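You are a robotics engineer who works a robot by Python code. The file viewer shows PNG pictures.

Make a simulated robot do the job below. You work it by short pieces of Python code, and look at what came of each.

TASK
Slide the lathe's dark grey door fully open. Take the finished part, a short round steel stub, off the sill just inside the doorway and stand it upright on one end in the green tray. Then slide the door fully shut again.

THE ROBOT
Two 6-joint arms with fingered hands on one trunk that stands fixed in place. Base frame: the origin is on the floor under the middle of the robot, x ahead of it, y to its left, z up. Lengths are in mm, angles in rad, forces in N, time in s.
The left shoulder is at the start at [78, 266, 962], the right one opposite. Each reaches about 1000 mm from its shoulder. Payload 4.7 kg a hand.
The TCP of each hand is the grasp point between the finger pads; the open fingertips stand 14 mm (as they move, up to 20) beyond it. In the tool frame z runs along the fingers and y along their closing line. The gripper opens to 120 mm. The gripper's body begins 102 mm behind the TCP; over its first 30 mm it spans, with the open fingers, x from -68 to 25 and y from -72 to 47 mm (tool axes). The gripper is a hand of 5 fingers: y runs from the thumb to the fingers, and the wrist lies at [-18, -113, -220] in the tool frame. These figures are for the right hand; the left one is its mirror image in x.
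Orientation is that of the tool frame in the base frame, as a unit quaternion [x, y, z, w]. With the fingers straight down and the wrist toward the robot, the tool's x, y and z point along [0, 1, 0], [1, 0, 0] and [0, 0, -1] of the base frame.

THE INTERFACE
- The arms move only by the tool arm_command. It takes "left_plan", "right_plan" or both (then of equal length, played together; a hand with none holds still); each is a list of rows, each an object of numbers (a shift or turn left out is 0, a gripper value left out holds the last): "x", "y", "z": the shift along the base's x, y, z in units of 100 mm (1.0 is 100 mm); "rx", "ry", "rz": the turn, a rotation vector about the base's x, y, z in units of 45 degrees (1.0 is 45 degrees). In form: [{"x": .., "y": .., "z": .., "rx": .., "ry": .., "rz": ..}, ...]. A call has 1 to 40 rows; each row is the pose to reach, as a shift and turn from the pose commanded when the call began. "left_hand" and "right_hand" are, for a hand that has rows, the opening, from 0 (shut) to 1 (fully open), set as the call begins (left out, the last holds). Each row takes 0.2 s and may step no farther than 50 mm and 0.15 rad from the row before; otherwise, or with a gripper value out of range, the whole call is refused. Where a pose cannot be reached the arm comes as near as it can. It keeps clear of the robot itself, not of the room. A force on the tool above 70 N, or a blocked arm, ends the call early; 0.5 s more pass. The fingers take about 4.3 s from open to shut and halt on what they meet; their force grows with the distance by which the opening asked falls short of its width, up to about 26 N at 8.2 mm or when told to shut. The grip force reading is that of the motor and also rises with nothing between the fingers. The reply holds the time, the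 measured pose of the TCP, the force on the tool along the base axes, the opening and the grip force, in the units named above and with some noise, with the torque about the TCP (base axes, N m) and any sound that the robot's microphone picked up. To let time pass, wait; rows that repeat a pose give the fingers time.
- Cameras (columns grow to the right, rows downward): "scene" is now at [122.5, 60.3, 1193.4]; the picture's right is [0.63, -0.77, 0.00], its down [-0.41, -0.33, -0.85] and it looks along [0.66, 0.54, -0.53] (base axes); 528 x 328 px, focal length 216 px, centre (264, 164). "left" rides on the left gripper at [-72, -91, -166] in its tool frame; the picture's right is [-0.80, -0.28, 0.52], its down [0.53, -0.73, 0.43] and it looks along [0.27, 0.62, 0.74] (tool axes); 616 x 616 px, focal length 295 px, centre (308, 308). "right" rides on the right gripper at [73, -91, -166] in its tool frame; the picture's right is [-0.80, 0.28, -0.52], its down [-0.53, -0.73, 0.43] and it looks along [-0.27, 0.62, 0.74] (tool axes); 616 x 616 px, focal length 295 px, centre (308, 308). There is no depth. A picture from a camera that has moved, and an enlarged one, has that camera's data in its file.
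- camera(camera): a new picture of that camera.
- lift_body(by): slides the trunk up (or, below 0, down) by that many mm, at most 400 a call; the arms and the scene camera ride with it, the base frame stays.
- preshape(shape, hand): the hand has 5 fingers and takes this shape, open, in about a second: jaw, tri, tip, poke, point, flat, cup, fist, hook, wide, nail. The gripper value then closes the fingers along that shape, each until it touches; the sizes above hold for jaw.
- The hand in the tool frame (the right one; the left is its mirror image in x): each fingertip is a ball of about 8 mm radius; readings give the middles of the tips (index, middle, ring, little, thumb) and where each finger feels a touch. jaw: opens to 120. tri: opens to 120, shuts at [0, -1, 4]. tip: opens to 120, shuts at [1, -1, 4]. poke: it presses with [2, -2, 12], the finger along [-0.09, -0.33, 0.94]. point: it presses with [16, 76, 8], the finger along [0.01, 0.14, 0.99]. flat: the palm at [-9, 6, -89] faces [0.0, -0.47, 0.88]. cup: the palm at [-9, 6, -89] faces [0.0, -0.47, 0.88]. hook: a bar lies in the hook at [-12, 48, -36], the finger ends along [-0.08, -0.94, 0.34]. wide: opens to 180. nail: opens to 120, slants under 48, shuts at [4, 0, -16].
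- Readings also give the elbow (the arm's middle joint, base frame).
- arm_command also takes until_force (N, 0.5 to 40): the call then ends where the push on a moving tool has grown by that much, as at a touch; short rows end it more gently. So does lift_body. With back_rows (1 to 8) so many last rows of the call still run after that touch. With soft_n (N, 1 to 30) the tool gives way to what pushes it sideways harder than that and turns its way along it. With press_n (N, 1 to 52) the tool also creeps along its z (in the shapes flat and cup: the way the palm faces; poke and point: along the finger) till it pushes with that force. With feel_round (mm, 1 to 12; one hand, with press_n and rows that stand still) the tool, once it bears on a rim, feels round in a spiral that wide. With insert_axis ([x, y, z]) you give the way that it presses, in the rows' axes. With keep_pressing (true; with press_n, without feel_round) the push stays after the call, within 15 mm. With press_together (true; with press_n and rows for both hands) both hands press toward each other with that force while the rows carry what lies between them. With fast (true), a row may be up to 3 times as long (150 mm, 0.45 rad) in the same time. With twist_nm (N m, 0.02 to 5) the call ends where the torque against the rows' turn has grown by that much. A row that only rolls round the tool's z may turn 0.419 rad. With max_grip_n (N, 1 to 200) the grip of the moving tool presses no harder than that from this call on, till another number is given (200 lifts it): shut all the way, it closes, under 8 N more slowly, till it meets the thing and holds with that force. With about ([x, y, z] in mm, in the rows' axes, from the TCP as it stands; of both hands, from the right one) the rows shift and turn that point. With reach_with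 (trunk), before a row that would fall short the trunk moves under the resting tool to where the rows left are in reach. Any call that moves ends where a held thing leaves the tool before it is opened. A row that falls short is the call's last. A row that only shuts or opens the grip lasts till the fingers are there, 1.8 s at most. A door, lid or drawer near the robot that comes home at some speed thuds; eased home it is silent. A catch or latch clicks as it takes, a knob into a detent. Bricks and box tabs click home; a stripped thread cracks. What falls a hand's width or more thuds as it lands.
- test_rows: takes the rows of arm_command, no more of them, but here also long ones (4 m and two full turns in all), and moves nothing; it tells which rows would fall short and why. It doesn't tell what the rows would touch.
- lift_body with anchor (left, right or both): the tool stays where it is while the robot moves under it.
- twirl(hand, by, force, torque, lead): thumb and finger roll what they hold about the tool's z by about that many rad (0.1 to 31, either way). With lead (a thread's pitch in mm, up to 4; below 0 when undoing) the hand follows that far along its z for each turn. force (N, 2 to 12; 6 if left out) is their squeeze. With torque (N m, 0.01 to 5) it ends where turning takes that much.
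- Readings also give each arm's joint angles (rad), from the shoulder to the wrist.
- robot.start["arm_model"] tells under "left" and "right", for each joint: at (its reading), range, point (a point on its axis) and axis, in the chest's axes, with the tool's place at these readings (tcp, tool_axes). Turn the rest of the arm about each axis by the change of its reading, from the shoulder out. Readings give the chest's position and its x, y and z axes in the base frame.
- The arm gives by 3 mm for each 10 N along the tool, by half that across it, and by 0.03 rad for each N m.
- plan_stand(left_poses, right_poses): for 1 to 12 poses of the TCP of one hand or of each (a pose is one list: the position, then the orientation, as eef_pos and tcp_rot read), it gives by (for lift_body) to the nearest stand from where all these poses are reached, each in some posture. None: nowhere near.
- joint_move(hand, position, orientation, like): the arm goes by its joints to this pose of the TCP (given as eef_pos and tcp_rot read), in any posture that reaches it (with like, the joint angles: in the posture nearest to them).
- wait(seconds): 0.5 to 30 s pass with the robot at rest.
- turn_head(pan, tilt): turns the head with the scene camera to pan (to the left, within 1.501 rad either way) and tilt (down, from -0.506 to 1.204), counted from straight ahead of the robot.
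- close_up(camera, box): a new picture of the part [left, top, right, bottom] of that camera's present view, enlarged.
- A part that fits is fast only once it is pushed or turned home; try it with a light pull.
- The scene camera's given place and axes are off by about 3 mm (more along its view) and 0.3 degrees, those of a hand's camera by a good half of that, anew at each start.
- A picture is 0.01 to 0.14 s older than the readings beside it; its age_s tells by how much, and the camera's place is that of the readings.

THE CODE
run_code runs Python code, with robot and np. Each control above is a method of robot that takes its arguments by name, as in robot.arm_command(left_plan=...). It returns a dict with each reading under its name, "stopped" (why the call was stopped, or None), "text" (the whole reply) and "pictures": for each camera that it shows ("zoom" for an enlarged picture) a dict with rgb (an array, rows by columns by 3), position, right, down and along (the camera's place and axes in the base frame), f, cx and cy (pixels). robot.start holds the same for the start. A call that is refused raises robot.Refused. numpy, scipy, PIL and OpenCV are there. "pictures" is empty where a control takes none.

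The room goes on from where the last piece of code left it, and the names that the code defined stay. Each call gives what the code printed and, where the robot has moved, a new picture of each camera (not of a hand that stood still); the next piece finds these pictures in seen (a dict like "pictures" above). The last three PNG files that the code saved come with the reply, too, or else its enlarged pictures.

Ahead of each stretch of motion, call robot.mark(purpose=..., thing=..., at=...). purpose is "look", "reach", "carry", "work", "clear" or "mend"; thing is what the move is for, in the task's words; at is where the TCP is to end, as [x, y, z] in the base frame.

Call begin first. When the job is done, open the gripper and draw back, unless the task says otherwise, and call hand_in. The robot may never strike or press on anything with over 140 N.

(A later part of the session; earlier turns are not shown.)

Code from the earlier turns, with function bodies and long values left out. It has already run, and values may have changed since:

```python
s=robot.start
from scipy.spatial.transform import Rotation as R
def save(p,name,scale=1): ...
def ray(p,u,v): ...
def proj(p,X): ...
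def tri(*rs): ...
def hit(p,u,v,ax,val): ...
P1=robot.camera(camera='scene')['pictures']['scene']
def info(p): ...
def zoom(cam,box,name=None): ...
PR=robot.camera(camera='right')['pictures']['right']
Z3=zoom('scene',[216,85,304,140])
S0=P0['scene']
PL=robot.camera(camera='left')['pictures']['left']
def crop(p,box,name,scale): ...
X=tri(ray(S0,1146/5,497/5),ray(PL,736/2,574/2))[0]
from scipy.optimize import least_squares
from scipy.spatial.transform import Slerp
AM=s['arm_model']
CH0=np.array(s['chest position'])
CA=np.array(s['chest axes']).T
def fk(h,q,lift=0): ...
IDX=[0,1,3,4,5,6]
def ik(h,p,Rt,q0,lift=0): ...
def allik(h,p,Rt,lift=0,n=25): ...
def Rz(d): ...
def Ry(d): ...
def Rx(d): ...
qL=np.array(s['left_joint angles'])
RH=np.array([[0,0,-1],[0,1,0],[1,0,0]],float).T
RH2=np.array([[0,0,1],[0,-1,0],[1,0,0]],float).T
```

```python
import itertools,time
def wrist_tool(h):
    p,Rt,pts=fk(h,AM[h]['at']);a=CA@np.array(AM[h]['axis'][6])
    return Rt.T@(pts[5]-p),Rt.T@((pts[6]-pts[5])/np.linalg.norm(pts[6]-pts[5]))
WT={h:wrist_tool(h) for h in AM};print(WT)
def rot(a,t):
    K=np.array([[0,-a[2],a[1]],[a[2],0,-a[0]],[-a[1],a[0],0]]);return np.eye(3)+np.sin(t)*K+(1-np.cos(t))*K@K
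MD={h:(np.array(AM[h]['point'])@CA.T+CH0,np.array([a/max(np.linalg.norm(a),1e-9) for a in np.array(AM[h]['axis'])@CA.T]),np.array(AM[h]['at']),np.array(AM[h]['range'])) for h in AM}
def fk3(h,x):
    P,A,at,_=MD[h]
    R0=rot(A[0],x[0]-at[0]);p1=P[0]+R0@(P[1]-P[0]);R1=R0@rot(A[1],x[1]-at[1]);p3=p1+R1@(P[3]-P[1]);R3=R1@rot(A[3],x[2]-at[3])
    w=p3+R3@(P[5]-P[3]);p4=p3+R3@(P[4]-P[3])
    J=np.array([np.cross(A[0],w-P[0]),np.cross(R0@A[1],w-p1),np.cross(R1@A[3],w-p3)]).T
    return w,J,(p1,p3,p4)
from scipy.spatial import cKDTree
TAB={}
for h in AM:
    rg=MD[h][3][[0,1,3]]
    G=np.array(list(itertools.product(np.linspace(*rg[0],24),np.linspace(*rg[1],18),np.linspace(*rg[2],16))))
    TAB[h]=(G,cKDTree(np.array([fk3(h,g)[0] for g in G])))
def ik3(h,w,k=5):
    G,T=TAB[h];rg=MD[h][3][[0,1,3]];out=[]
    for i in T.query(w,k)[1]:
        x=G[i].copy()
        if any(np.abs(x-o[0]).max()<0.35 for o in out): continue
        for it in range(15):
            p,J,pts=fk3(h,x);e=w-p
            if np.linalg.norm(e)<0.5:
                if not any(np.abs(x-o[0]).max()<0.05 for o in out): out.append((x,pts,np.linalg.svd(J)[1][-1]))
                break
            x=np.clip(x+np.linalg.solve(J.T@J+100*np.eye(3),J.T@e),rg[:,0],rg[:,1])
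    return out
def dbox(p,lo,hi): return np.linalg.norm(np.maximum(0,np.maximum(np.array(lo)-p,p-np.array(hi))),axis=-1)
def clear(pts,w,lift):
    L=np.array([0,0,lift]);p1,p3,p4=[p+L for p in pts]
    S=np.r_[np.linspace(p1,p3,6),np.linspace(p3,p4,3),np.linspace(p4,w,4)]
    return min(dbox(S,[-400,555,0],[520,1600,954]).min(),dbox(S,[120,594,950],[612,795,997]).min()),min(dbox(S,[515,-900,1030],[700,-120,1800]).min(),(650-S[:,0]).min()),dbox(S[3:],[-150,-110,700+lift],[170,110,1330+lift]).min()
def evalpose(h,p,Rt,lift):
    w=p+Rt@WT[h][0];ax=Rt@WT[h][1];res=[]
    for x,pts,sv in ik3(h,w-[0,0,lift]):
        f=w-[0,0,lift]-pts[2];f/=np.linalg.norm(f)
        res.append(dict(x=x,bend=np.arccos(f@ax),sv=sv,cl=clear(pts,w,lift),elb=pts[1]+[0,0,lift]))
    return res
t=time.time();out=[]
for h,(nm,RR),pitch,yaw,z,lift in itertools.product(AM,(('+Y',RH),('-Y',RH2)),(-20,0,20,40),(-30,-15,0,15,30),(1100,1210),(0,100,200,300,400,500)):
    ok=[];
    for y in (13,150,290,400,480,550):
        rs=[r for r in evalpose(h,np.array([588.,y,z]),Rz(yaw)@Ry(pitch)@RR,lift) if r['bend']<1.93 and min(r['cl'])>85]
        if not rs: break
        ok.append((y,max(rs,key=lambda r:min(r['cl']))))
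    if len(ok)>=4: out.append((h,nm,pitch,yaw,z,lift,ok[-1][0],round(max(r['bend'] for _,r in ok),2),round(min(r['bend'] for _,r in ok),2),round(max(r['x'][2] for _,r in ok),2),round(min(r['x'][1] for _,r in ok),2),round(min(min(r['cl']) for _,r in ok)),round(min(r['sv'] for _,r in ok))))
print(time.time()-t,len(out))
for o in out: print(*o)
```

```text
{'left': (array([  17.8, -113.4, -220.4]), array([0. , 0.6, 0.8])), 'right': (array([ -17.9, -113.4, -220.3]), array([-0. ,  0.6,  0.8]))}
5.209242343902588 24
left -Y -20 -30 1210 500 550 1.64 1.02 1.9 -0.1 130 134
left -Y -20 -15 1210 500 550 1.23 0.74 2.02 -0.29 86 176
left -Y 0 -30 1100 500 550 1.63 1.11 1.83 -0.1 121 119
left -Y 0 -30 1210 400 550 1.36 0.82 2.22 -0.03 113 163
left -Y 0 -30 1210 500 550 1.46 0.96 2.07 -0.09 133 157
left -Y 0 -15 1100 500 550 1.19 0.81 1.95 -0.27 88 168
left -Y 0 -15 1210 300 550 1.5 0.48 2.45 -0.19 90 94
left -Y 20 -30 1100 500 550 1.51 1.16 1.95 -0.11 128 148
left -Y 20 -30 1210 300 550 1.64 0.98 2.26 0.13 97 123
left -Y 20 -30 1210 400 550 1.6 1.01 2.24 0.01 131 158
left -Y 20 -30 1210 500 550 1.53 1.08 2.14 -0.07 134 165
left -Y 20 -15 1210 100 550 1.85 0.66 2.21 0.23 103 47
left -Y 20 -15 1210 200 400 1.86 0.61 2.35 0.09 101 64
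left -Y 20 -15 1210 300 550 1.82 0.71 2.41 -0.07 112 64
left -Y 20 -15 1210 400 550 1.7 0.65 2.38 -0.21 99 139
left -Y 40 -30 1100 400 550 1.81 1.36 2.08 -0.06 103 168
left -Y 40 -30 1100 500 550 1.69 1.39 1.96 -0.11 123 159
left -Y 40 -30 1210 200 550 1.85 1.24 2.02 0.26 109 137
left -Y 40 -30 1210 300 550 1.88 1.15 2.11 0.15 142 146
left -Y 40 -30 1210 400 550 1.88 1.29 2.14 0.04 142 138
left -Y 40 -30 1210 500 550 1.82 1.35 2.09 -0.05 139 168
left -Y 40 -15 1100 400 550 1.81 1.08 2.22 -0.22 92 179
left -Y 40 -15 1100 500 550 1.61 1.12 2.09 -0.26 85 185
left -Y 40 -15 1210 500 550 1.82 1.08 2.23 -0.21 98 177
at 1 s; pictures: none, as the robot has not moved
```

```python
robot.mark(purpose='look',thing="room above the lathe's door",at=s['left_eef_pos'])
r=robot.turn_head(pan=0.35,tilt=-0.5)
P2=robot.camera(camera='scene')['pictures']['scene'];save(P2,'s2.png',2.5);print(info(P2))
def pose(p,Rt): return [float(v) for v in p]+R.from_matrix(Rt).as_quat().tolist()
for pitch,yaw,z in ((20,-15,1210),(0,-20,1200),(10,-20,1200),(0,-15,1150)):
    print(pitch,yaw,z,robot.plan_stand(left_poses=[pose([592,y,z],Rz(yaw)@Ry(pitch)@RH2) for y in (13,100,200,300,400,480,550)])['text'])
```

```text
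{'position': [116.0, 26.8, 1284.4], 'right': [0.3438, -0.9391, 0.0019], 'down': [0.4482, 0.1622, -0.8791], 'along': [0.8252, 0.3031, 0.4766], 'f': 216.5, 'cx': 264.0, 'cy': 164.0, 'age_s': 0.139, 'rgb': (328, 528, 3)}
20 -15 1210 by: 100.0
0 -20 1200 by: 0.0
10 -20 1200 by: 100.0
0 -15 1150 by: 200.0
at 3 s; pictures: scene, s2.png
```

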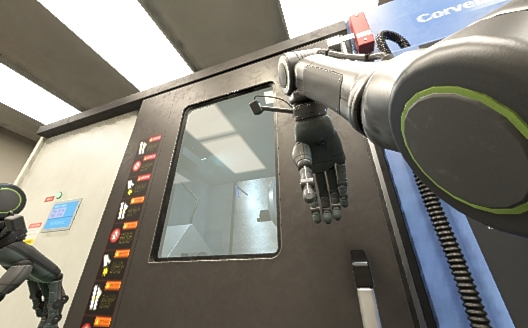

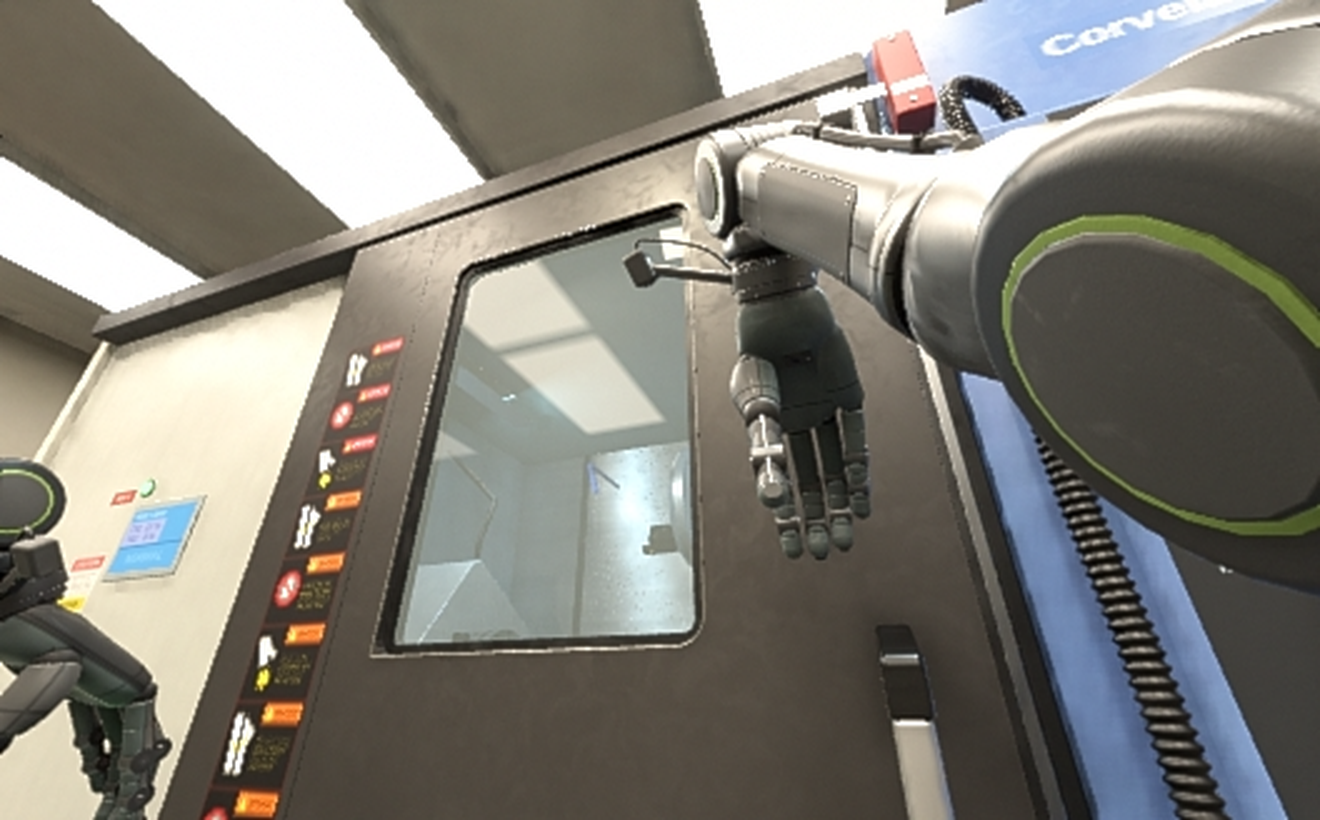

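```python
for nm,uv,x in (('rail left end',(97,325),640),('rail right end',(862,56),640),('rail mid under',(600,160),650),('door top left',(357,250),650),('door left low',(165,810),650),('red bottom',(912,130),610),('red tongue',(820,108),630),('red left',(880,90),610),('win top',(680,205),650)):
    print(nm,hit(P2,uv[0]/2.5,uv[1]/2.5,0,x))
Z=zoom('scene',[20,120,200,328]);save(Z,'z1.png',2)
Z=zoom('left',[0,0,300,300]);save(Z,'z2.png',1.5)
```

```text
rail left end [ 640.  1681.7 2092.7]
rail right end [ 640.   -95.  2119.4]
rail mid under [ 650.   332.7 2096.8]
door top left [ 650.   860.4 2069.4]
door left low [ 650.   839.7 1173.5]
red bottom [ 610.  -116.2 1895.7]
red tongue [ 630.   -22.6 2019.4]
red left [ 610.   -96.4 1988.1]
win top [ 650.   192.2 1931.5]
at 3 s; pictures: z1.png, z2.png
```

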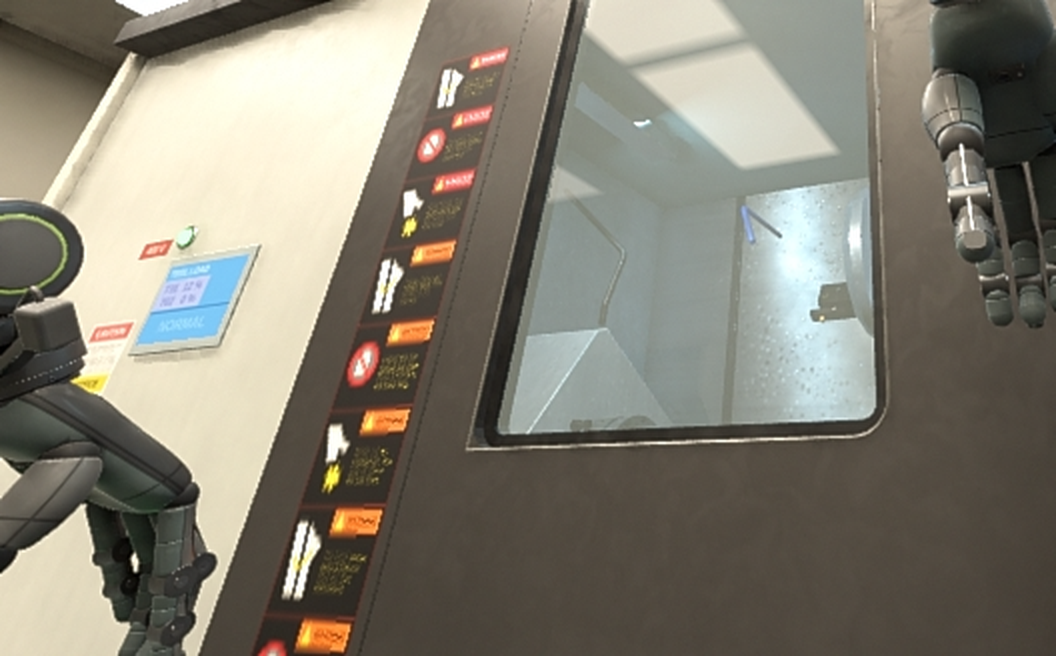

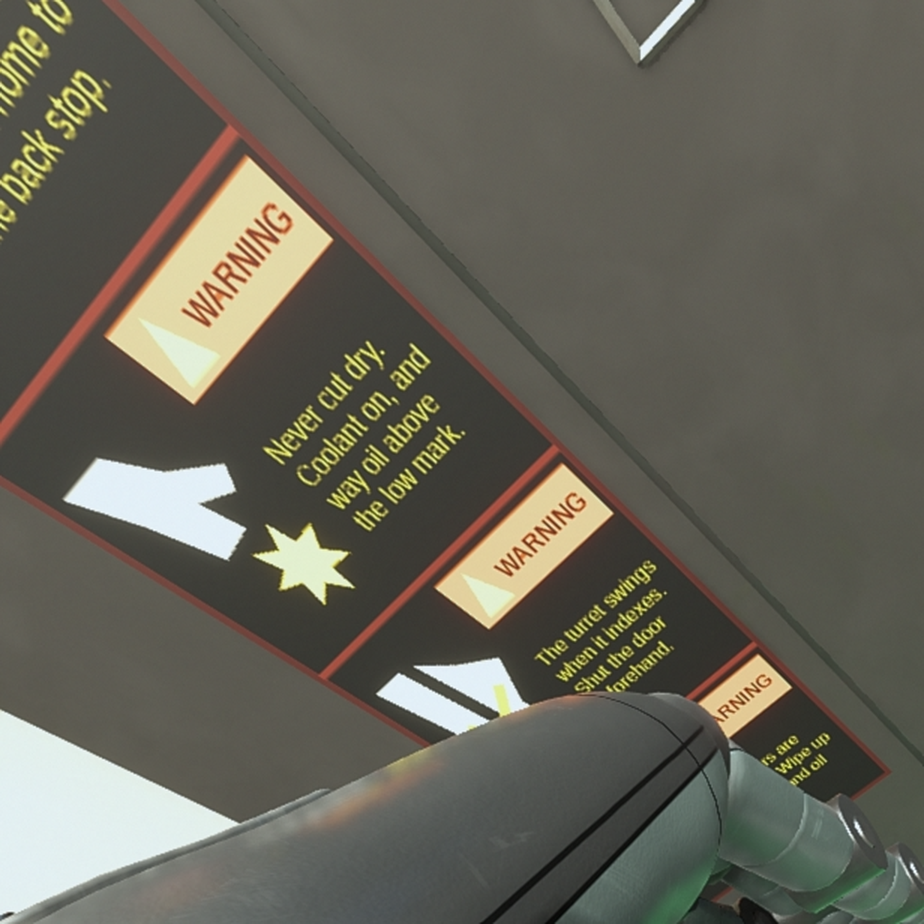

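```python
def handpts(p,Rt):
    B=np.array([[x,y,z] for x in(-28,68) for y in(-79,86) for z in (-100,13)]+[[-72,-91,-166]],float)
    return p+B@Rt.T
for pitch,yaw,z,lift in ((10,-20,1210,380),(15,-18,1215,350),(0,-20,1210,400),(10,-22,1210,300)):
    Rg=Rz(yaw)@Ry(pitch)@RH2
    print(pitch,yaw,z,lift)
    q=np.array([0.6,0,0,2.2,0.5,-1.3,-1.2])
    pre=np.array([592,13,z])-70*Rg[:,2]
    for p in [pre]+[np.array([592.,y,z]) for y in (13,100,200,300,400,480,550,590)]:
        q,e=ik('left',p,Rg,q,lift);pts=fk('left',q,lift)[2]
        print('  ',p,round(e,1),np.round(q,2).tolist(),pts[3],pts[5],np.round(clear([pts[i]-[0,0,lift] for i in(1,3,4)],pts[5],lift)))
```

```text
10 -20 1210 380
   [ 527.2   36.6 1222.2] 11.1 [0.42, -0.08, 0.0, 2.51, 0.84, -1.59, -1.66] [272.2 218.7 964.1] [ 377.4  217.6 1274.6] [336. 273. 130.]
   [ 592.   13. 1210.] 0.0 [0.46, -0.13, 0.0, 2.34, 0.78, -1.52, -1.79] [282.1 193.9 973.3] [ 429.8  192.7 1265.9] [359. 220. 117.]
   [ 592.  100. 1210.] 0.0 [0.43, 0.25, 0.0, 2.36, 1.04, -1.31, -1.63] [288.2 357.3 980.7] [ 429.8  279.7 1265.9] [199. 220. 214.]
   [ 592.  200. 1210.] 0.0 [0.34, 0.67, 0.0, 2.3, 1.35, -0.97, -1.66] [ 240.1  523.3 1040.5] [ 429.8  379.7 1265.9] [ 83. 220. 311.]
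   [ 592.  300. 1210.] 0.0 [0.2, 1.03, 0.0, 2.16, 1.82, -0.7, -2.01] [ 169.9  628.9 1133.1] [ 429.8  479.7 1265.9] [136. 220. 374.]
   [ 592.  400. 1210.] 0.0 [0.06, 1.27, 0.0, 1.96, 2.44, -0.68, -2.58] [ 119.7  675.1 1219.5] [ 429.8  579.8 1265.9] [222. 220. 402.]
   [ 592.  480. 1210.] 0.0 [0.0, 1.38, 0.0, 1.75, 2.73, -0.84, -2.86] [ 103.3  686.6 1260.3] [ 429.9  659.8 1265.9] [261. 220. 409.]
   [ 592.  550. 1210.] 0.0 [0.01, 1.4, 0.0, 1.54, 2.81, -1.04, -2.95] [ 104.8  688.4 1270.5] [ 429.9  729.8 1265.9] [268. 220. 410.]
   [ 592.  590. 1210.] 0.0 [0.04, 1.39, 0.0, 1.4, 2.8, -1.17, -2.96] [ 112.7  687.3 1268. ] [ 429.9  769.8 1265.9] [266. 220. 409.]
15 -18 1215 350
   [ 527.7   33.9 1233.1] 19.7 [0.64, -0.03, 0.0, 2.51, 0.82, -1.74, -1.4] [349.8 225.3 982.8] [ 387.5  207.3 1307.8] [331. 262. 151.]
   [ 592.   13. 1215.] 0.0 [0.61, -0.11, 0.0, 2.37, 0.72, -1.66, -1.57] [334.  195.1 975.8] [ 429.   185.2 1289.3] [357. 221. 130.]
   [ 592.  100. 1215.] 0.0 [0.57, 0.29, 0.0, 2.4, 1.0, -1.44, -1.4] [340.4 363.4 987.2] [ 429.   272.2 1289.3] [194. 221. 225.]
   [ 592.  200. 1215.] 0.0 [0.46, 0.73, 0.0, 2.34, 1.3, -1.07, -1.41] [ 280.2  536.4 1047.8] [ 429.   372.2 1289.3] [ 77. 221. 320.]
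   [ 592.  300. 1215.] 0.0 [0.29, 1.11, 0.0, 2.2, 1.73, -0.73, -1.74] [ 190.7  644.1 1144.1] [ 429.   472.2 1289.3] [147. 221. 383.]
   [ 592.  400. 1215.] 0.0 [0.11, 1.39, 0.0, 2.0, 2.4, -0.64, -2.38] [ 125.8  686.2 1239.5] [ 429.1  572.2 1289.4] [243. 221. 409.]
   [ 592.  480. 1215.] 0.0 [0.01, 1.51, 0.0, 1.79, 2.76, -0.78, -2.74] [ 104.   693.6 1285. ] [ 429.1  652.2 1289.3] [288. 221. 413.]
   [ 592.  550. 1215.] 0.0 [-0.0, 1.52, 0.0, 1.58, 2.84, -0.98, -2.84] [ 102.6  694.  1291.4] [ 429.1  722.2 1289.3] [292. 221. 413.]
   [ 592.  590. 1215.] 0.0 [0.03, 1.5, 0.0, 1.45, 2.83, -1.11, -2.85] [ 108.8  693.2 1284.1] [ 429.1  762.2 1289.3] [287. 221. 413.]
0 -20 1210 400
   [ 526.2   36.9 1210. ] 0.0 [0.19, -0.18, 0.0, 2.49, 0.9, -1.41, -2.04] [179.8 188.3 954.6] [ 357.9  218.9 1227.9] [360. 292. 110.]
   [ 592.   13. 1210.] 0.0 [0.31, -0.18, 0.0, 2.3, 0.87, -1.33, -2.09] [222.9 181.4 969.3] [ 423.7  194.9 1227.9] [369. 226. 105.]
   [ 592.  100. 1210.] 0.0 [0.29, 0.19, 0.0, 2.32, 1.1, -1.13, -1.94] [230.5 338.8 969.3] [ 423.7  281.9 1227.9] [217. 226. 200.]
   [ 592.  200. 1210.] 0.0 [0.22, 0.59, 0.0, 2.26, 1.43, -0.83, -1.99] [ 196.3  499.9 1023.5] [ 423.7  381.9 1227.9] [ 89. 226. 297.]
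   [ 592.  300. 1210.] 0.0 [0.11, 0.92, 0.0, 2.12, 1.97, -0.63, -2.38] [ 144.4  606.5 1110.2] [ 423.7  482.  1227.9] [113. 226. 361.]
   [ 592.  400. 1210.] 0.0 [0.01, 1.16, 0.0, 1.92, 2.57, -0.68, -2.9] [ 107.3  658.4 1190.7] [ 423.8  582.  1227.9] [194. 226. 392.]
   [ 592.  480. 1210.] 17.2 [0.02, 1.25, 0.0, 1.71, 2.73, -0.87, -3.0] [ 109.   672.  1226.3] [ 436.3  658.5 1237.1] [226. 214. 400.]
   [ 592.  550. 1210.] 30.5 [0.08, 1.28, 0.0, 1.46, 2.77, -1.1, -3.0] [ 123.6  675.  1240.7] [ 446.3  732.1 1245.4] [239. 204. 402.]
   [ 592.  590. 1210.] 33.7 [0.12, 1.28, 0.0, 1.31, 2.77, -1.24, -3.0] [ 135.   674.6 1244.6] [ 447.1  774.7 1247.9] [242. 203. 402.]
10 -22 1210 300
   [ 528.1   38.8 1222.2] 16.3 [0.7, 0.11, 0.0, 2.51, 0.95, -1.61, -1.33] [379.2 278.7 955.9] [ 391.6  226.4 1279.2] [276. 245. 187.]
   [ 592.   13. 1210.] 0.0 [0.69, -0.0, 0.0, 2.36, 0.85, -1.58, -1.52] [367.7 231.5 947.1] [ 436.1  198.3 1265.9] [322. 214. 160.]
   [ 592.  100. 1210.] 0.0 [0.63, 0.39, 0.0, 2.38, 1.11, -1.33, -1.4] [361.2 396.9 967. ] [ 436.1  285.3 1265.9] [159. 214. 248.]
   [ 592.  200. 1210.] 0.0 [0.5, 0.82, 0.0, 2.31, 1.43, -0.96, -1.49] [ 288.7  559.6 1030.8] [ 436.1  385.3 1265.9] [ 48. 214. 334.]
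   [ 592.  300. 1210.] 0.0 [0.32, 1.18, 0.0, 2.17, 1.95, -0.67, -1.93] [ 194.2  655.3 1124.6] [ 436.2  485.3 1265.9] [128. 214. 390.]
   [ 592.  400. 1210.] 0.0 [0.14, 1.44, 0.0, 1.95, 2.63, -0.68, -2.58] [ 129.8  689.2 1213.7] [ 436.2  585.3 1265.9] [217. 214. 411.]
   [ 592.  480. 1210.] 3.2 [0.07, 1.53, 0.0, 1.74, 2.86, -0.88, -2.82] [ 114.   693.3 1244.6] [ 439.8  665.3 1266.2] [248. 210. 413.]
   [ 592.  550. 1210.] 6.7 [0.1, 1.51, 0.0, 1.5, 2.86, -1.11, -2.85] [ 120.3  692.4 1239.1] [ 443.8  736.8 1266.9] [242. 206. 412.]
   [ 592.  590. 1210.] 2.9 [0.12, 1.5, 0.0, 1.37, 2.86, -1.23, -2.87] [ 124.2  691.9 1236.6] [ 439.5  776.3 1266.4] [240. 211. 412.]
at 3 s; pictures: none, as the robot has not moved
```

```python
E=np.array([238.3,-77.2,1357.9]);print(proj(P2,E)*2.5)
for uv in [(968,280),(1010,410),(1150,535),(1319,597),(1050,135),(1150,85)]:
    o,d=ray(P2,uv[0]/2.5,uv[1]/2.5);print(uv,np.linalg.norm(np.cross(E-o,d)))
for pitch,yaw,z,lift in ((15,-20,1215,400),(15,-20,1215,440),(15,-20,1215,470),(20,-20,1210,450),(20,-18,1210,450),(20,-22,1210,450)):
    Rg=Rz(yaw)@Ry(pitch)@RH2
    q=np.array([0.6,0,0,2.2,0.5,-1.3,-1.2])
    pre=np.array([592,13,z])-60*Rg[:,2]
    Q=[];C=[];Es=[]
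    for p in [pre]+[np.array([592.,y,z]) for y in range(13,600,25)]:
        q,e=ik('left',p,Rg,q,lift);pts=fk('left',q,lift)[2]
        Q.append(q);Es.append(e);C.append(clear([pts[i]-[0,0,lift] for i in(1,3,4)],pts[5],lift))
    Q=np.array(Q);print(pitch,yaw,z,lift,round(max(Es),1),np.round(Q.min(0),2).tolist(),np.round(Q.max(0),2).tolist(),np.min(C,0))
```

```text
[1384.8  271.8]
(968, 280) 70.20027824486387
(1010, 410) 66.32566773810052
(1150, 535) 64.61510288591074
(1319, 597) 63.91904920699945
(1050, 135) 65.19551640599845
(1150, 85) 56.37132989553952
15 -20 1215 400 0.0 [0.02, -0.13, 0.0, 1.4, 0.77, -1.69, -2.86] [0.48, 1.39, 0.0, 2.51, 2.71, -0.72, -1.55] [ 94.  214.8 118.6]
15 -20 1215 440 0.0 [0.02, -0.17, 0.0, 1.37, 0.77, -1.64, -2.89] [0.38, 1.31, 0.0, 2.47, 2.65, -0.75, -1.68] [115.3 214.8 108.4]
15 -20 1215 470 0.0 [0.02, -0.19, 0.0, 1.34, 0.78, -1.59, -2.91] [0.31, 1.25, 0.0, 2.43, 2.6, -0.79, -1.79] [132.3 214.8 104.2]
20 -20 1210 450 0.0 [0.05, -0.16, 0.0, 1.37, 0.75, -1.7, -2.79] [0.4, 1.3, 0.0, 2.45, 2.55, -0.83, -1.63] [126.  208.  109.1]
20 -18 1210 450 0.0 [0.02, -0.19, 0.0, 1.4, 0.7, -1.72, -2.78] [0.39, 1.32, 0.0, 2.47, 2.57, -0.78, -1.6] [124.4 214.  101.1]
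20 -22 1210 450 0.0 [0.07, -0.13, 0.0, 1.33, 0.8, -1.68, -2.79] [0.41, 1.29, 0.0, 2.44, 2.53, -0.87, -1.66] [126.6 201.8 116.8]
at 3 s; pictures: none, as the robot has not moved
```

```python
LIFT=450
Rg=Rz(-20)@Ry(18)@RH2
G=np.array([592,12,1208.])
pre=G-65*Rg[:,2]
qpre,e=ik('left',pre,Rg,[0.6,0,0,2.2,0.5,-1.3,-1.2],LIFT);print(pre,np.round(qpre,2).tolist(),e)
for t in np.linspace(0,1,15):
    q=qL+(qpre-qL)*t;p,Rt,pts=fk('left',q,LIFT);H=handpts(p,Rt)
    print(round(t,2),p,'maxx',H[:,0].max().round(),'minz',H[:,2].min().round(),pts[3],np.round(clear([pts[i]-[0,0,LIFT] for i in(1,3,4)],pts[5],LIFT)))
T=np.array(s['left_fingertips'])
print(pre+T@Rg.T);print(G+T@Rg.T)
```

```text
[ 533.9   33.1 1228.1] [0.33, -0.15, 0.0, 2.47, 0.79, -1.68, -1.73] 6.997081604860865e-13
0.0 [ 426.4  649.7 1648. ] maxx 512.0 minz 1635.0 [  50.4  597.2 1684.3] [531. 337. 355.]
0.07 [ 447.4  666.1 1555.2] maxx 552.0 minz 1534.0 [  76.2  637.2 1628.3] [526. 292. 379.]
0.14 [ 466.9  665.9 1464.9] maxx 584.0 minz 1438.0 [ 102.5  666.3 1566. ] [507. 251. 397.]
0.21 [ 485.3  650.2 1379.8] maxx 608.0 minz 1350.0 [ 128.6  683.5 1499.5] [474. 216. 407.]
0.29 [ 502.4  620.2 1302.1] maxx 623.0 minz 1271.0 [ 153.7  688.2 1430.5] [430. 188. 410.]
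0.36 [ 518.2  577.4 1233.9] maxx 628.0 minz 1204.0 [ 177.2  680.5 1361.2] [364. 167. 405.]
0.43 [ 532.3  523.4 1177.1] maxx 629.0 minz 1149.0 [ 198.2  660.5 1293.7] [297. 154. 393.]
0.5 [ 544.3  460.5 1133.5] maxx 631.0 minz 1106.0 [ 216.3  628.7 1229.9] [233. 148. 374.]
0.57 [ 553.6  391.2 1104.5] maxx 628.0 minz 1078.0 [ 230.9  586.2 1171.7] [175. 149. 349.]
0.64 [ 559.7  318.8 1090.9] maxx 633.0 minz 1064.0 [ 241.7  534.1 1120.9] [138. 157. 317.]
0.71 [ 562.1  246.9 1093. ] maxx 640.0 minz 1065.0 [ 248.4  474.1 1079. ] [145. 171. 282.]
0.79 [ 560.6  179.  1109.9] maxx 639.0 minz 1080.0 [ 250.9  407.9 1047.3] [174. 190. 242.]
0.86 [ 555.2  118.9 1139.9] maxx 630.0 minz 1109.0 [ 249.1  337.4 1026.7] [229. 213. 200.]
0.93 [ 546.2   69.5 1180.5] maxx 614.0 minz 1149.0 [ 243.2  264.7 1017.9] [297. 240. 156.]
1.0 [ 533.9   33.1 1228.1] maxx 592.0 minz 1197.0 [ 233.4  192.  1021.1] [369. 269. 112.]
[[ 512.1  -31.4 1220.2]
 [ 518.7  -33.8 1238.7]
 [ 519.8  -35.6 1259.2]
 [ 505.4  -28.1 1284. ]
 [ 560.5   96.7 1227.2]]
[[ 570.2  -52.5 1200.1]
 [ 576.8  -54.9 1218.7]
 [ 577.8  -56.7 1239.1]
 [ 563.5  -49.3 1263.9]
 [ 618.6   75.5 1207.1]]
at 3 s; pictures: none, as the robot has not moved
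```

```python
def show(r,h='left'):
    print('stopped',r['stopped'],'t',r['time_s'])
    for k in ('eef_pos','tcp_rot','contact_force','ft_torque','grip_width','gripper_force','joint angles','elbow'): print(' ',k,r[h+'_'+k])
    known=set(s.keys())
    for k in r:
        if k not in known: print(' *',k,r[k])
    print('  chest',r['chest position'])
robot.mark(purpose='reach',thing="handle of the lathe's door",at=G.tolist())
r=robot.lift_body(by=400);print(r['stopped'])
if not r['stopped']:
    r=robot.lift_body(by=50)
    r=robot.turn_head(pan=0.4,tilt=0.85)
show(r);show(r,'right')
P3=robot.camera(camera='scene')['pictures']['scene'];save(P3,'s3.png',2.5);print(info(P3))
```

```text
None
stopped None t 11.3
  eef_pos [429.6, 652.6, 1643.6]
  tcp_rot [0.707, 0.707, -0.001, 0.0]
  contact_force [-0.5, -0.1, 0.3]
  ft_torque [0.0, 0.0, -0.02]
  grip_width 119.7
  gripper_force 0.1
  joint angles [0.377, 2.255, 0.0, 1.264, 2.248, -1.477, -0.134]
  elbow [49.6, 595.3, 1682.2]
  chest [3.1, 3.5, 1410.8]
stopped None t 11.3
  eef_pos [508.4, 73.1, 1845.2]
  tcp_rot [0.707, 0.707, -0.002, -0.001]
  contact_force [0.4, 0.5, -0.5]
  ft_torque [-0.01, 0.0, 0.0]
  grip_width 119.8
  gripper_force 0.0
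  joint angles [2.69, 0.157, 0.0, 0.049, 0.332, -2.014, 0.466]
  elbow [232.5, -81.5, 1812.2]
  chest [3.1, 3.5, 1410.8]
{'position': [126.0, 35.2, 1618.7], 'right': [0.3883, -0.9215, 0.0018], 'down': [-0.693, -0.2933, -0.6586], 'along': [0.6075, 0.2545, -0.7525], 'f': 216.5, 'cx': 264.0, 'cy': 164.0, 'age_s': 0.11, 'rgb': (328, 528, 3)}
at 11 s; pictures: scene, right, left, s3.png
```

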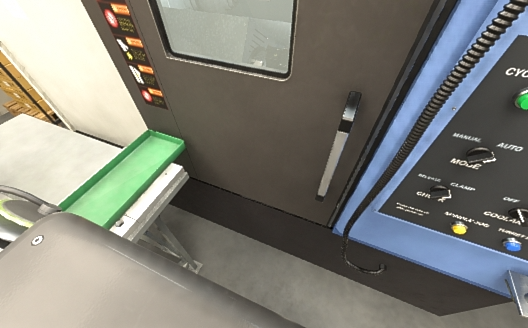

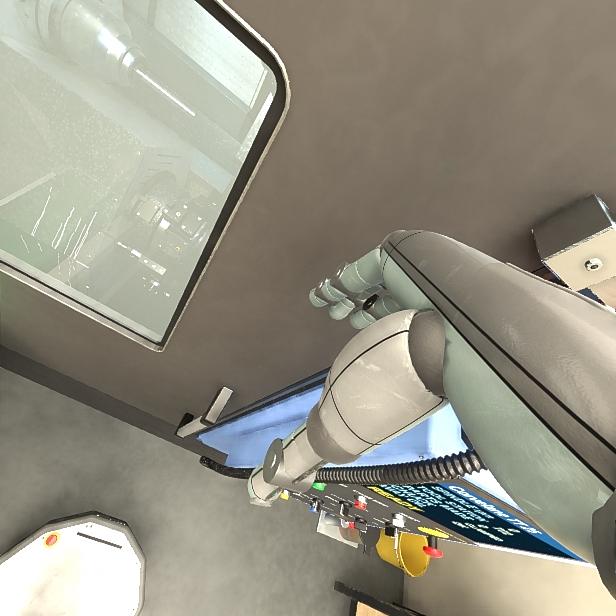

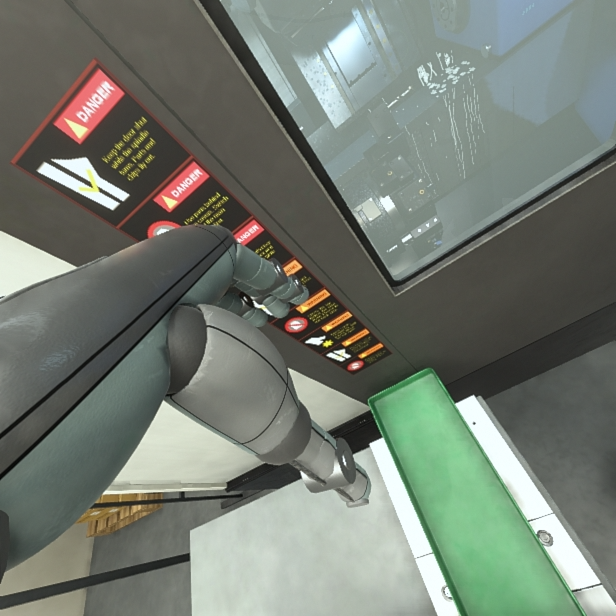

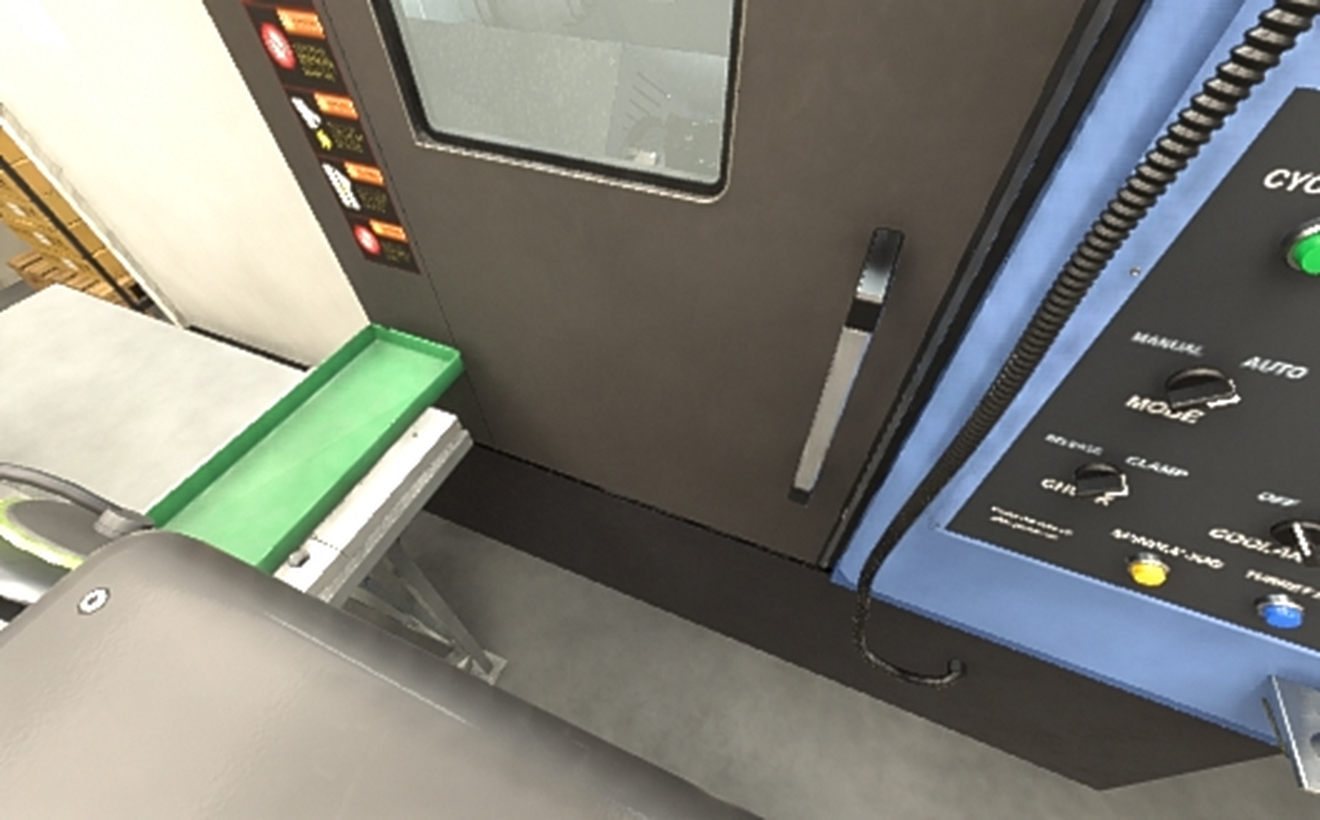

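```python
PR2=seen['right'];PL2=seen['left']
Zb=zoom('right',[466,170,616,320]);save(Zb,'z1.png',1.5)
for uv in [(533,228),(597,196)]: print(hit(PR2,*uv,0,650))
b=hit(PR2,533,228,0,650)
print(hit(PR2,542,260,1,b[1]),hit(PR2,614,226,1,b[1]))
save(PL2,'pl2.png',2)
Zh=zoom('scene',[305,85,393,140]);save(Zh,'z2.png',2)
for X in ([575,25.7,1310],[575,1,1310],[573,26.5,1273],[650,26,1310]): print(proj(Zh,X)*2)
```

```text
[ 650.   -17.5 1963. ]
[ 650.   -20.8 2000.7]
[ 612.3  -17.5 1962. ] [ 611.4  -17.5 1999.9]
[451.9 402.5]
[582.2 433.4]
[396.7 554.3]
[509.7 202.3]
at 11 s; pictures: z1.png, pl2.png, z2.png
```

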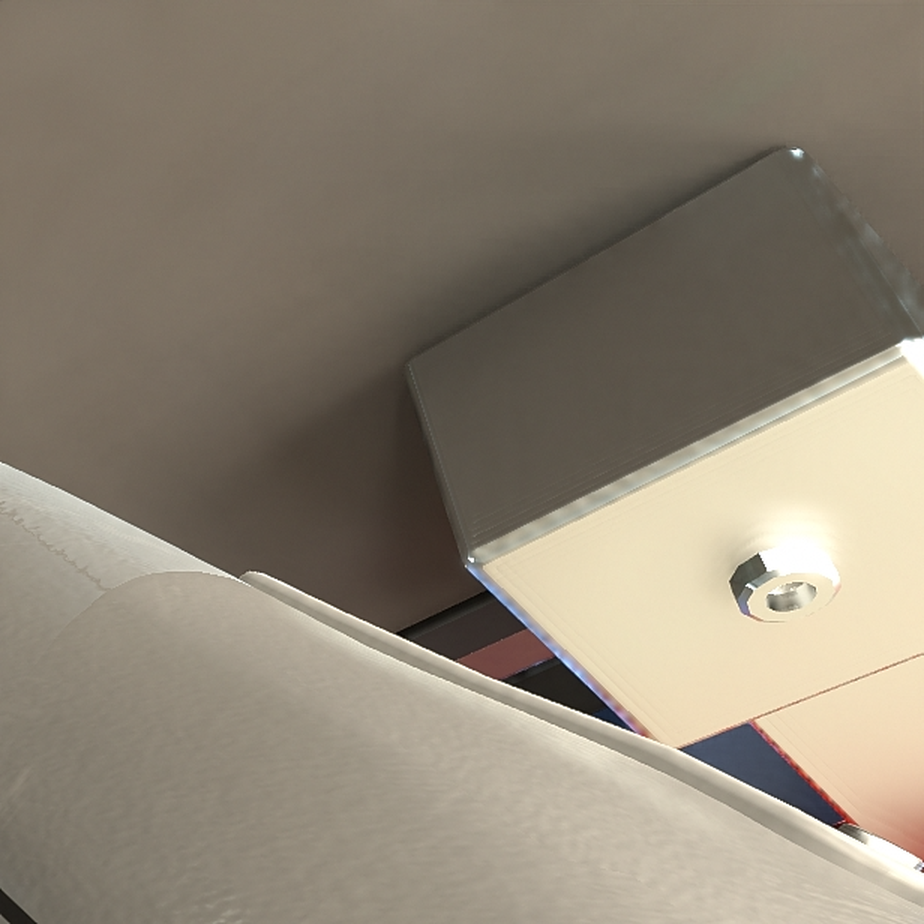

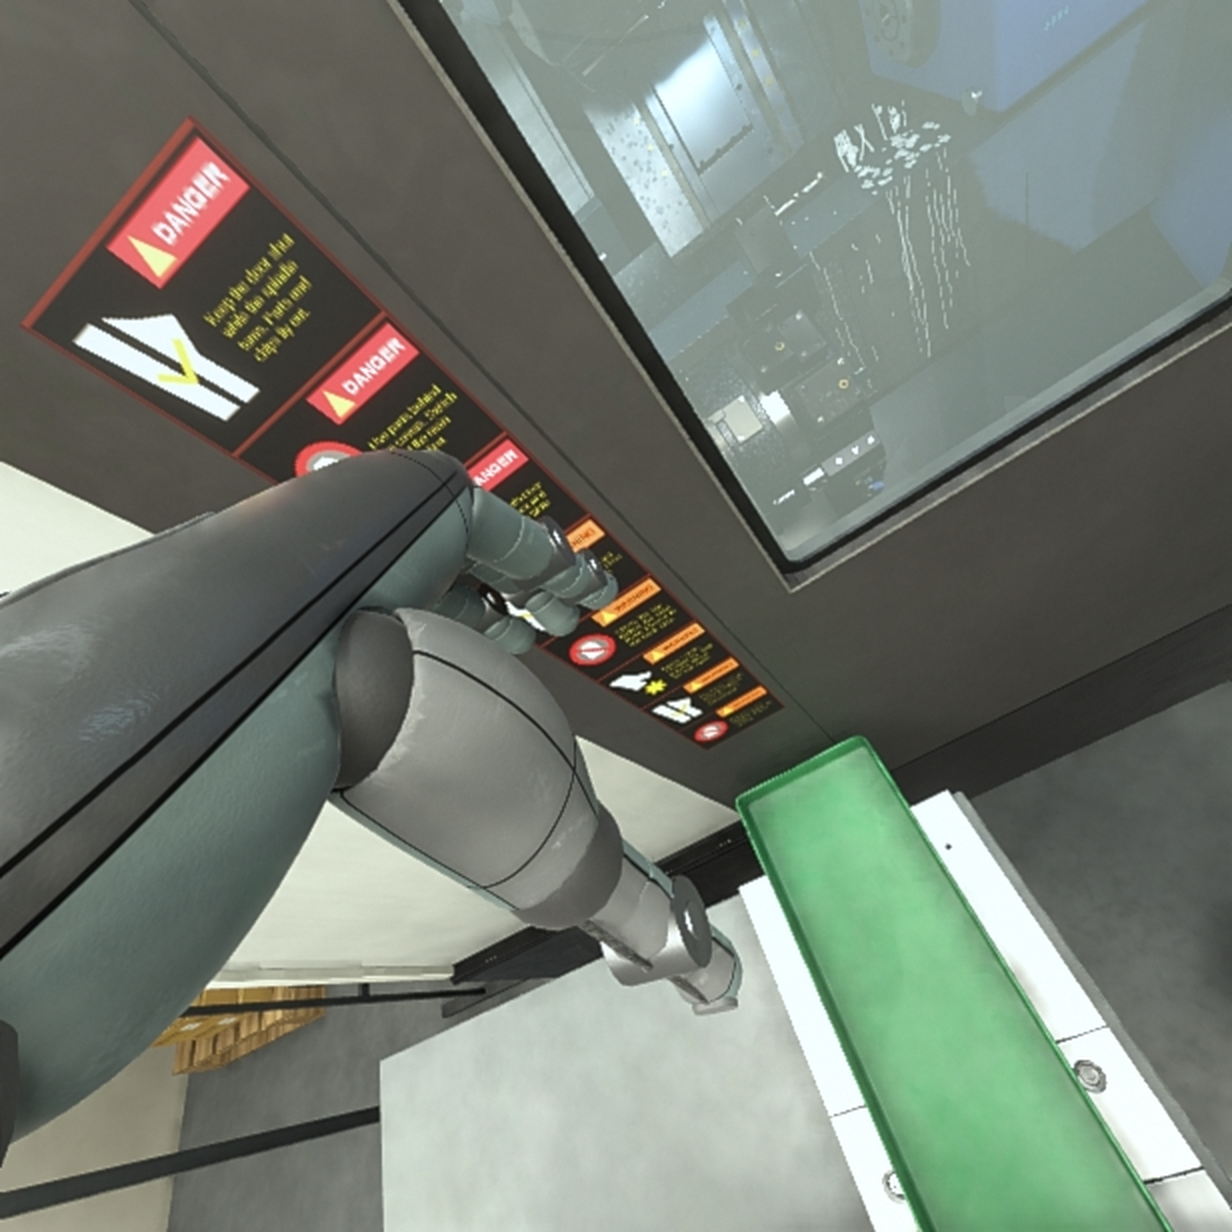

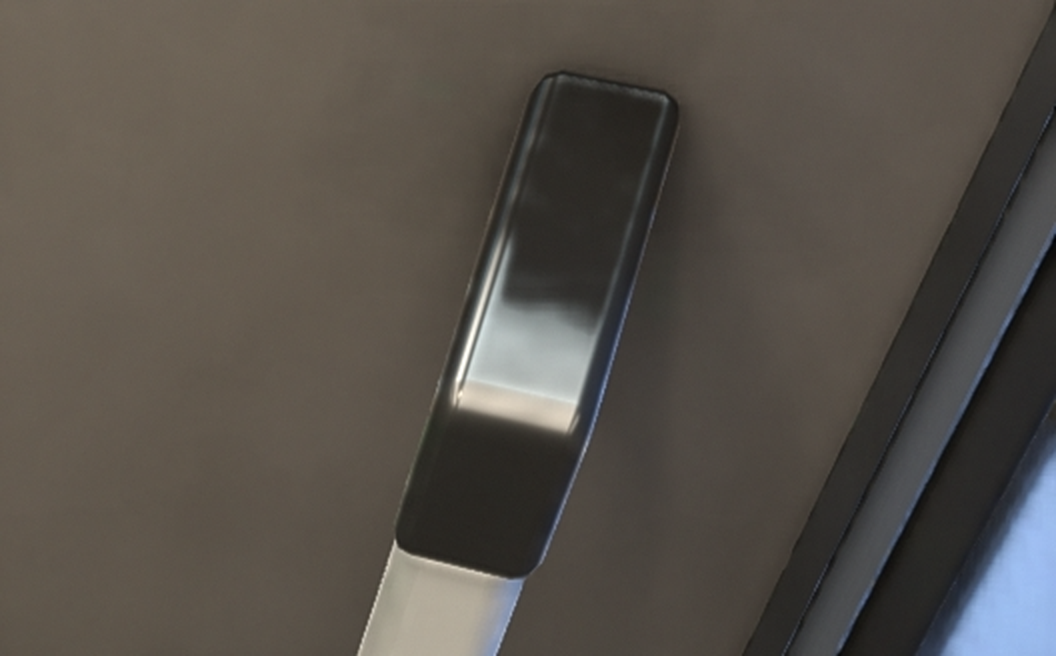

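```python
qL=np.array(r['left_joint angles'])
def pathcheck(qa,qb,lift=LIFT,n=9):
    for t in np.linspace(0,1,n):
        q=qa+(qb-qa)*t;p,Rt,pts=fk('left',q,lift);H=handpts(p,Rt)
        print(round(t,2),p,'maxx',H[:,0].max().round(),'minz',H[:,2].min().round(),'miny',H[:,1].min().round(),pts[3],np.round(clear([pts[i]-[0,0,lift] for i in(1,3,4)],pts[5],lift)))
    print('angle to grasp',np.degrees(R.from_matrix(Rt@Rg.T).as_rotvec()))
for qm in ([0.25,0.6,0,2.35,1.2,-1.5,-1.3],[0.25,0.35,0,2.42,1.05,-1.6,-1.5]):
    pathcheck(qL,np.array(qm))
```

```text
0.0 [ 425.4  648.8 1647.6] maxx 512.0 minz 1634.0 miny 576.0 [  50.   597.7 1683.6] [531. 338. 355.]
0.12 [ 453.2  660.6 1528.1] maxx 563.0 minz 1504.0 miny 600.0 [  82.2  644.4 1615.4] [523. 278. 383.]
0.25 [ 475.4  647.6 1415.8] maxx 597.0 minz 1385.0 miny 569.0 [ 112.9  675.1 1538.1] [495. 231. 402.]
0.38 [ 493.2  612.2 1315.5] maxx 613.0 minz 1282.0 miny 514.0 [ 140.8  688.6 1455.1] [447. 199. 410.]
0.5 [ 507.2  557.3 1231.4] maxx 610.0 minz 1198.0 miny 448.0 [ 164.8  684.2 1369.8] [373. 182. 407.]
0.62 [ 517.5  486.4 1167.7] maxx 608.0 minz 1136.0 miny 377.0 [ 183.9  662.1 1286. ] [289. 180. 394.]
0.75 [ 523.6  404.7 1127.9] maxx 598.0 minz 1096.0 miny 306.0 [ 197.6  623.2 1207.5] [211. 191. 371.]
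0.88 [ 524.7  318.9 1114.3] maxx 598.0 minz 1082.0 miny 223.0 [ 205.8  569.2 1137.7] [143. 213. 338.]
1.0 [ 520.3  237.1 1127. ] maxx 594.0 minz 1092.0 miny 138.0 [ 208.4  502.3 1079.7] [124. 244. 298.]
angle to grasp [11.7 25.2  7.2]
0.0 [ 425.4  648.8 1647.6] maxx 512.0 minz 1634.0 miny 576.0 [  50.   597.7 1683.6] [531. 338. 355.]
0.12 [ 454.5  663.  1512.3] maxx 567.0 minz 1486.0 miny 605.0 [  86.8  650.1 1604.3] [520. 271. 387.]
0.25 [ 477.5  645.8 1386.5] maxx 601.0 minz 1354.0 miny 562.0 [ 121.9  681.  1513.7] [483. 221. 405.]
0.38 [ 496.2  600.7 1276.8] maxx 613.0 minz 1242.0 miny 497.0 [ 153.3  688.6 1417. ] [419. 188. 410.]
0.5 [ 511.1  532.1 1189. ] maxx 607.0 minz 1155.0 miny 421.0 [ 179.2  672.6 1319.7] [323. 173. 400.]
0.62 [ 521.7  445.5 1128.4] maxx 601.0 minz 1096.0 miny 341.0 [ 198.5  633.8 1227.5] [231. 175. 377.]
0.75 [ 527.3  349.1 1099.1] maxx 601.0 minz 1065.0 miny 248.0 [ 210.6  574.2 1145.7] [150. 193. 341.]
0.88 [ 526.5  253.4 1102.7] maxx 604.0 minz 1066.0 miny 152.0 [ 215.2  497.4 1079.1] [127. 222. 295.]
1.0 [ 519.   170.  1136.6] maxx 590.0 minz 1097.0 miny 68.0 [ 213.   407.4 1031.6] [167. 260. 241.]
angle to grasp [12.1 14.4  2.3]
at 11 s; pictures: none, as the robot has not moved
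```

```python
qm=np.array([0.27,0.35,0,2.42,1.05,-1.6,-1.55])
pm,Rm,_=fk('left',qm,LIFT)
robot.mark(purpose='reach',thing="handle of the lathe's door",at=G.tolist())
r=robot.joint_move(hand='left',position=pm.tolist(),orientation=R.from_matrix(Rm).as_quat().tolist(),like=qm.tolist())
print(pm);show(r)
```

```text
Traceback (most recent call last):
  File "code19", line 5, in <module>
    r=robot.joint_move(hand='left',position=pm.tolist(),orientation=R.from_matrix(Rm).as_quat().tolist(),like=qm.tolist())
Refused: it found no way there; nothing moved
at 11 s; pictures: scene
```

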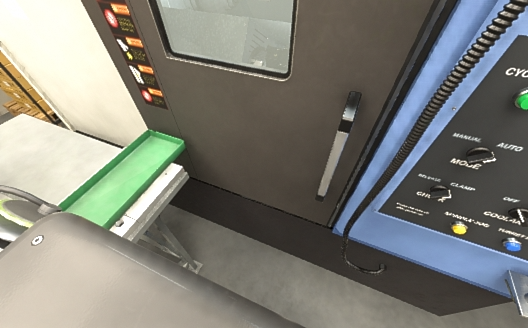

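```python
CMD={'p':np.array(r['left_eef_pos'],float),'R':R.from_quat(r['left_tcp_rot']).as_matrix()}
def mkrows(poses,p0=None,R0=None):
    p0=CMD['p'] if p0 is None else p0;R0=CMD['R'] if R0 is None else R0
    rows=[]
    for p,Rt in poses:
        d=(np.array(p)-p0)/100;w=R.from_matrix(Rt@R0.T).as_rotvec()/(np.pi/4)
        rows.append(dict(zip(('x','y','z','rx','ry','rz'),map(float,np.r_[d,w]))))
    return rows
def steps(poses):
    P=[(CMD['p'],CMD['R'])]+list(poses)
    return max(np.linalg.norm(a[0]-b[0]) for a,b in zip(P,P[1:])),max(R.from_matrix(a[1]@b[1].T).magnitude() for a,b in zip(P,P[1:]))
poses=[fk('left',qL+(qm-qL)*t,LIFT)[:2] for t in np.linspace(0,1,27)[1:]]
print(steps(poses))
print(robot.test_rows(left_plan=mkrows(poses))['text'])
```

```text
(np.float64(42.74482262551846), 0.10117896145416783)
every row is in reach
left fingertips at the last pose, as now bent (base frame): [[500.0, 104.0, 1130.0], [510.0, 98.0, 1146.0], [515.0, 92.0, 1165.0], [506.0, 93.0, 1192.0], [549.0, 229.0, 1157.0]]
at 11 s; pictures: scene
```

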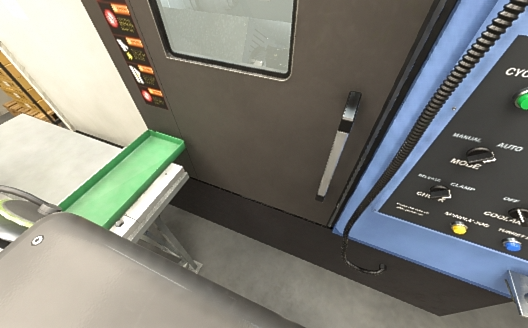

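```python
from scipy.interpolate import CubicSpline,PchipInterpolator
def resample(dense,vmax=42,wmax=0.13,ease=(True,True),vend=10):
    P=np.array([d[0] for d in dense]);Rs=R.from_matrix([d[1] for d in dense])
    ds=np.maximum(np.linalg.norm(np.diff(P,axis=0),axis=1)/vmax,(Rs[1:]*Rs[:-1].inv()).magnitude()/wmax)+1e-9
    S=np.r_[0,np.cumsum(ds)]
    for n in range(1,200):
        i=np.arange(n);v=np.ones(n)
        if ease[0]: v=np.minimum(v,(i+1)/3)
        if ease[1]: v=np.minimum(v,(n-i)/4.5)
        if v.sum()>=S[-1]: break
    u=np.minimum(np.cumsum(v)/v.sum()*S[-1],S[-1]);sl=Slerp(S,Rs)
    return [(np.array([np.interp(x,S,P[:,k]) for k in range(3)]),sl(x).as_matrix()) for x in u]
def jpath(qs,lift,n=200):
    qs=np.array(qs);u=np.r_[0,np.cumsum(np.linalg.norm(np.diff(qs,axis=0)*[1,1,0,1,.3,.3,.3],axis=1))]
    f=PchipInterpolator(u,qs);return [fk('left',f(x),lift)[:2] for x in np.linspace(0,u[-1],n)]
pre=G-42*Rg[:,2]
q1=ik('left',np.array([530,62,1205.]),Rg,qpre,LIFT)[0];q2=ik('left',pre,Rg,qpre,LIFT)[0]
qm=np.array([0.28,0.45,0,2.43,1.08,-1.6,-1.5])
dense=jpath([qL,qL+(qm-qL)*0.5,qm,q1,q2],LIFT)
poses=resample(dense)
print(len(poses),steps(poses))
q=qL
for p,Rt in poses[::2]+poses[-1:]:
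    F=p+T@Rt.T;print(p,'finger tips x',F[:4,0].max().round(),'y',F[:4,1].min().round(),'thumb',F[4],handpts(p,Rt)[:,0].max().round())
print(robot.test_rows(left_plan=mkrows(poses+[(G,Rg),(G+[0,300,0],Rg),(G+[0,580,0],Rg)]))['text'])
```

```text
29 (np.float64(41.14165589544947), 0.12733659066288402)
[ 428.4  651.5 1634.4] finger tips x 499.0 y 643.0 thumb [ 359.6  653.3 1632.2] 518.0
[ 442.8  660.2 1568. ] finger tips x 519.0 y 643.0 thumb [ 374.9  671.2 1570.9] 547.0
[ 458.8  660.3 1487.3] finger tips x 542.0 y 632.0 thumb [ 394.3  683.1 1495.4] 576.0
[ 473.7  648.  1407.4] finger tips x 561.0 y 609.0 thumb [ 415.7  683.2 1419.1] 597.0
[ 487.8  622.5 1330.6] finger tips x 574.0 y 573.0 thumb [ 439.2  669.4 1344.1] 608.0
[ 501.   583.  1259.8] finger tips x 581.0 y 525.0 thumb [ 464.5  639.8 1273.3] 608.0
[ 512.8  529.6 1199.1] finger tips x 582.0 y 466.0 thumb [ 490.3  593.5 1211.4] 606.0
[ 519.8  468.  1158.2] finger tips x 573.0 y 401.0 thumb [ 511.6  535.5 1169.7] 600.0
[ 522.7  402.3 1135.6] finger tips x 557.0 y 326.0 thumb [ 527.4  470.  1147.3] 594.0
[ 522.5  332.5 1128.5] finger tips x 537.0 y 252.0 thumb [ 537.9  398.4 1141.3] 599.0
[ 521.4  257.  1135.9] finger tips x 522.0 y 177.0 thumb [ 544.   320.6 1149.7] 596.0
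[ 525.3  176.6 1152.7] finger tips x 517.0 y 102.0 thumb [ 551.1  239.5 1163.7] 593.0
[ 526.8  100.  1182.3] finger tips x 513.0 y 29.0 thumb [ 554.2  163.1 1186. ] 589.0
[ 538.8   46.7 1213. ] finger tips x 525.0 y -22.0 thumb [ 565.   110.4 1211.5] 596.0
[ 554.5   25.7 1221. ] finger tips x 540.0 y -43.0 thumb [ 581.1   89.2 1220.1] 613.0
[ 554.5   25.7 1221. ] finger tips x 540.0 y -43.0 thumb [ 581.1   89.2 1220.1] 613.0
left hand would fall short: row 6, 28, 29, 30 (row 6: the arm can't take that pose from this posture; short by 21.0 mm and 0.052 rad; another posture of the arm reaches the last pose; with reach_with the robot looks for a place from which the rows are in reach)
left fingertips at the last pose, as now bent (base frame): [[568.0, 526.0, 1201.0], [574.0, 524.0, 1220.0], [575.0, 522.0, 1241.0], [562.0, 529.0, 1265.0], [616.0, 654.0, 1208.0]]
at 11 s; pictures: scene
```

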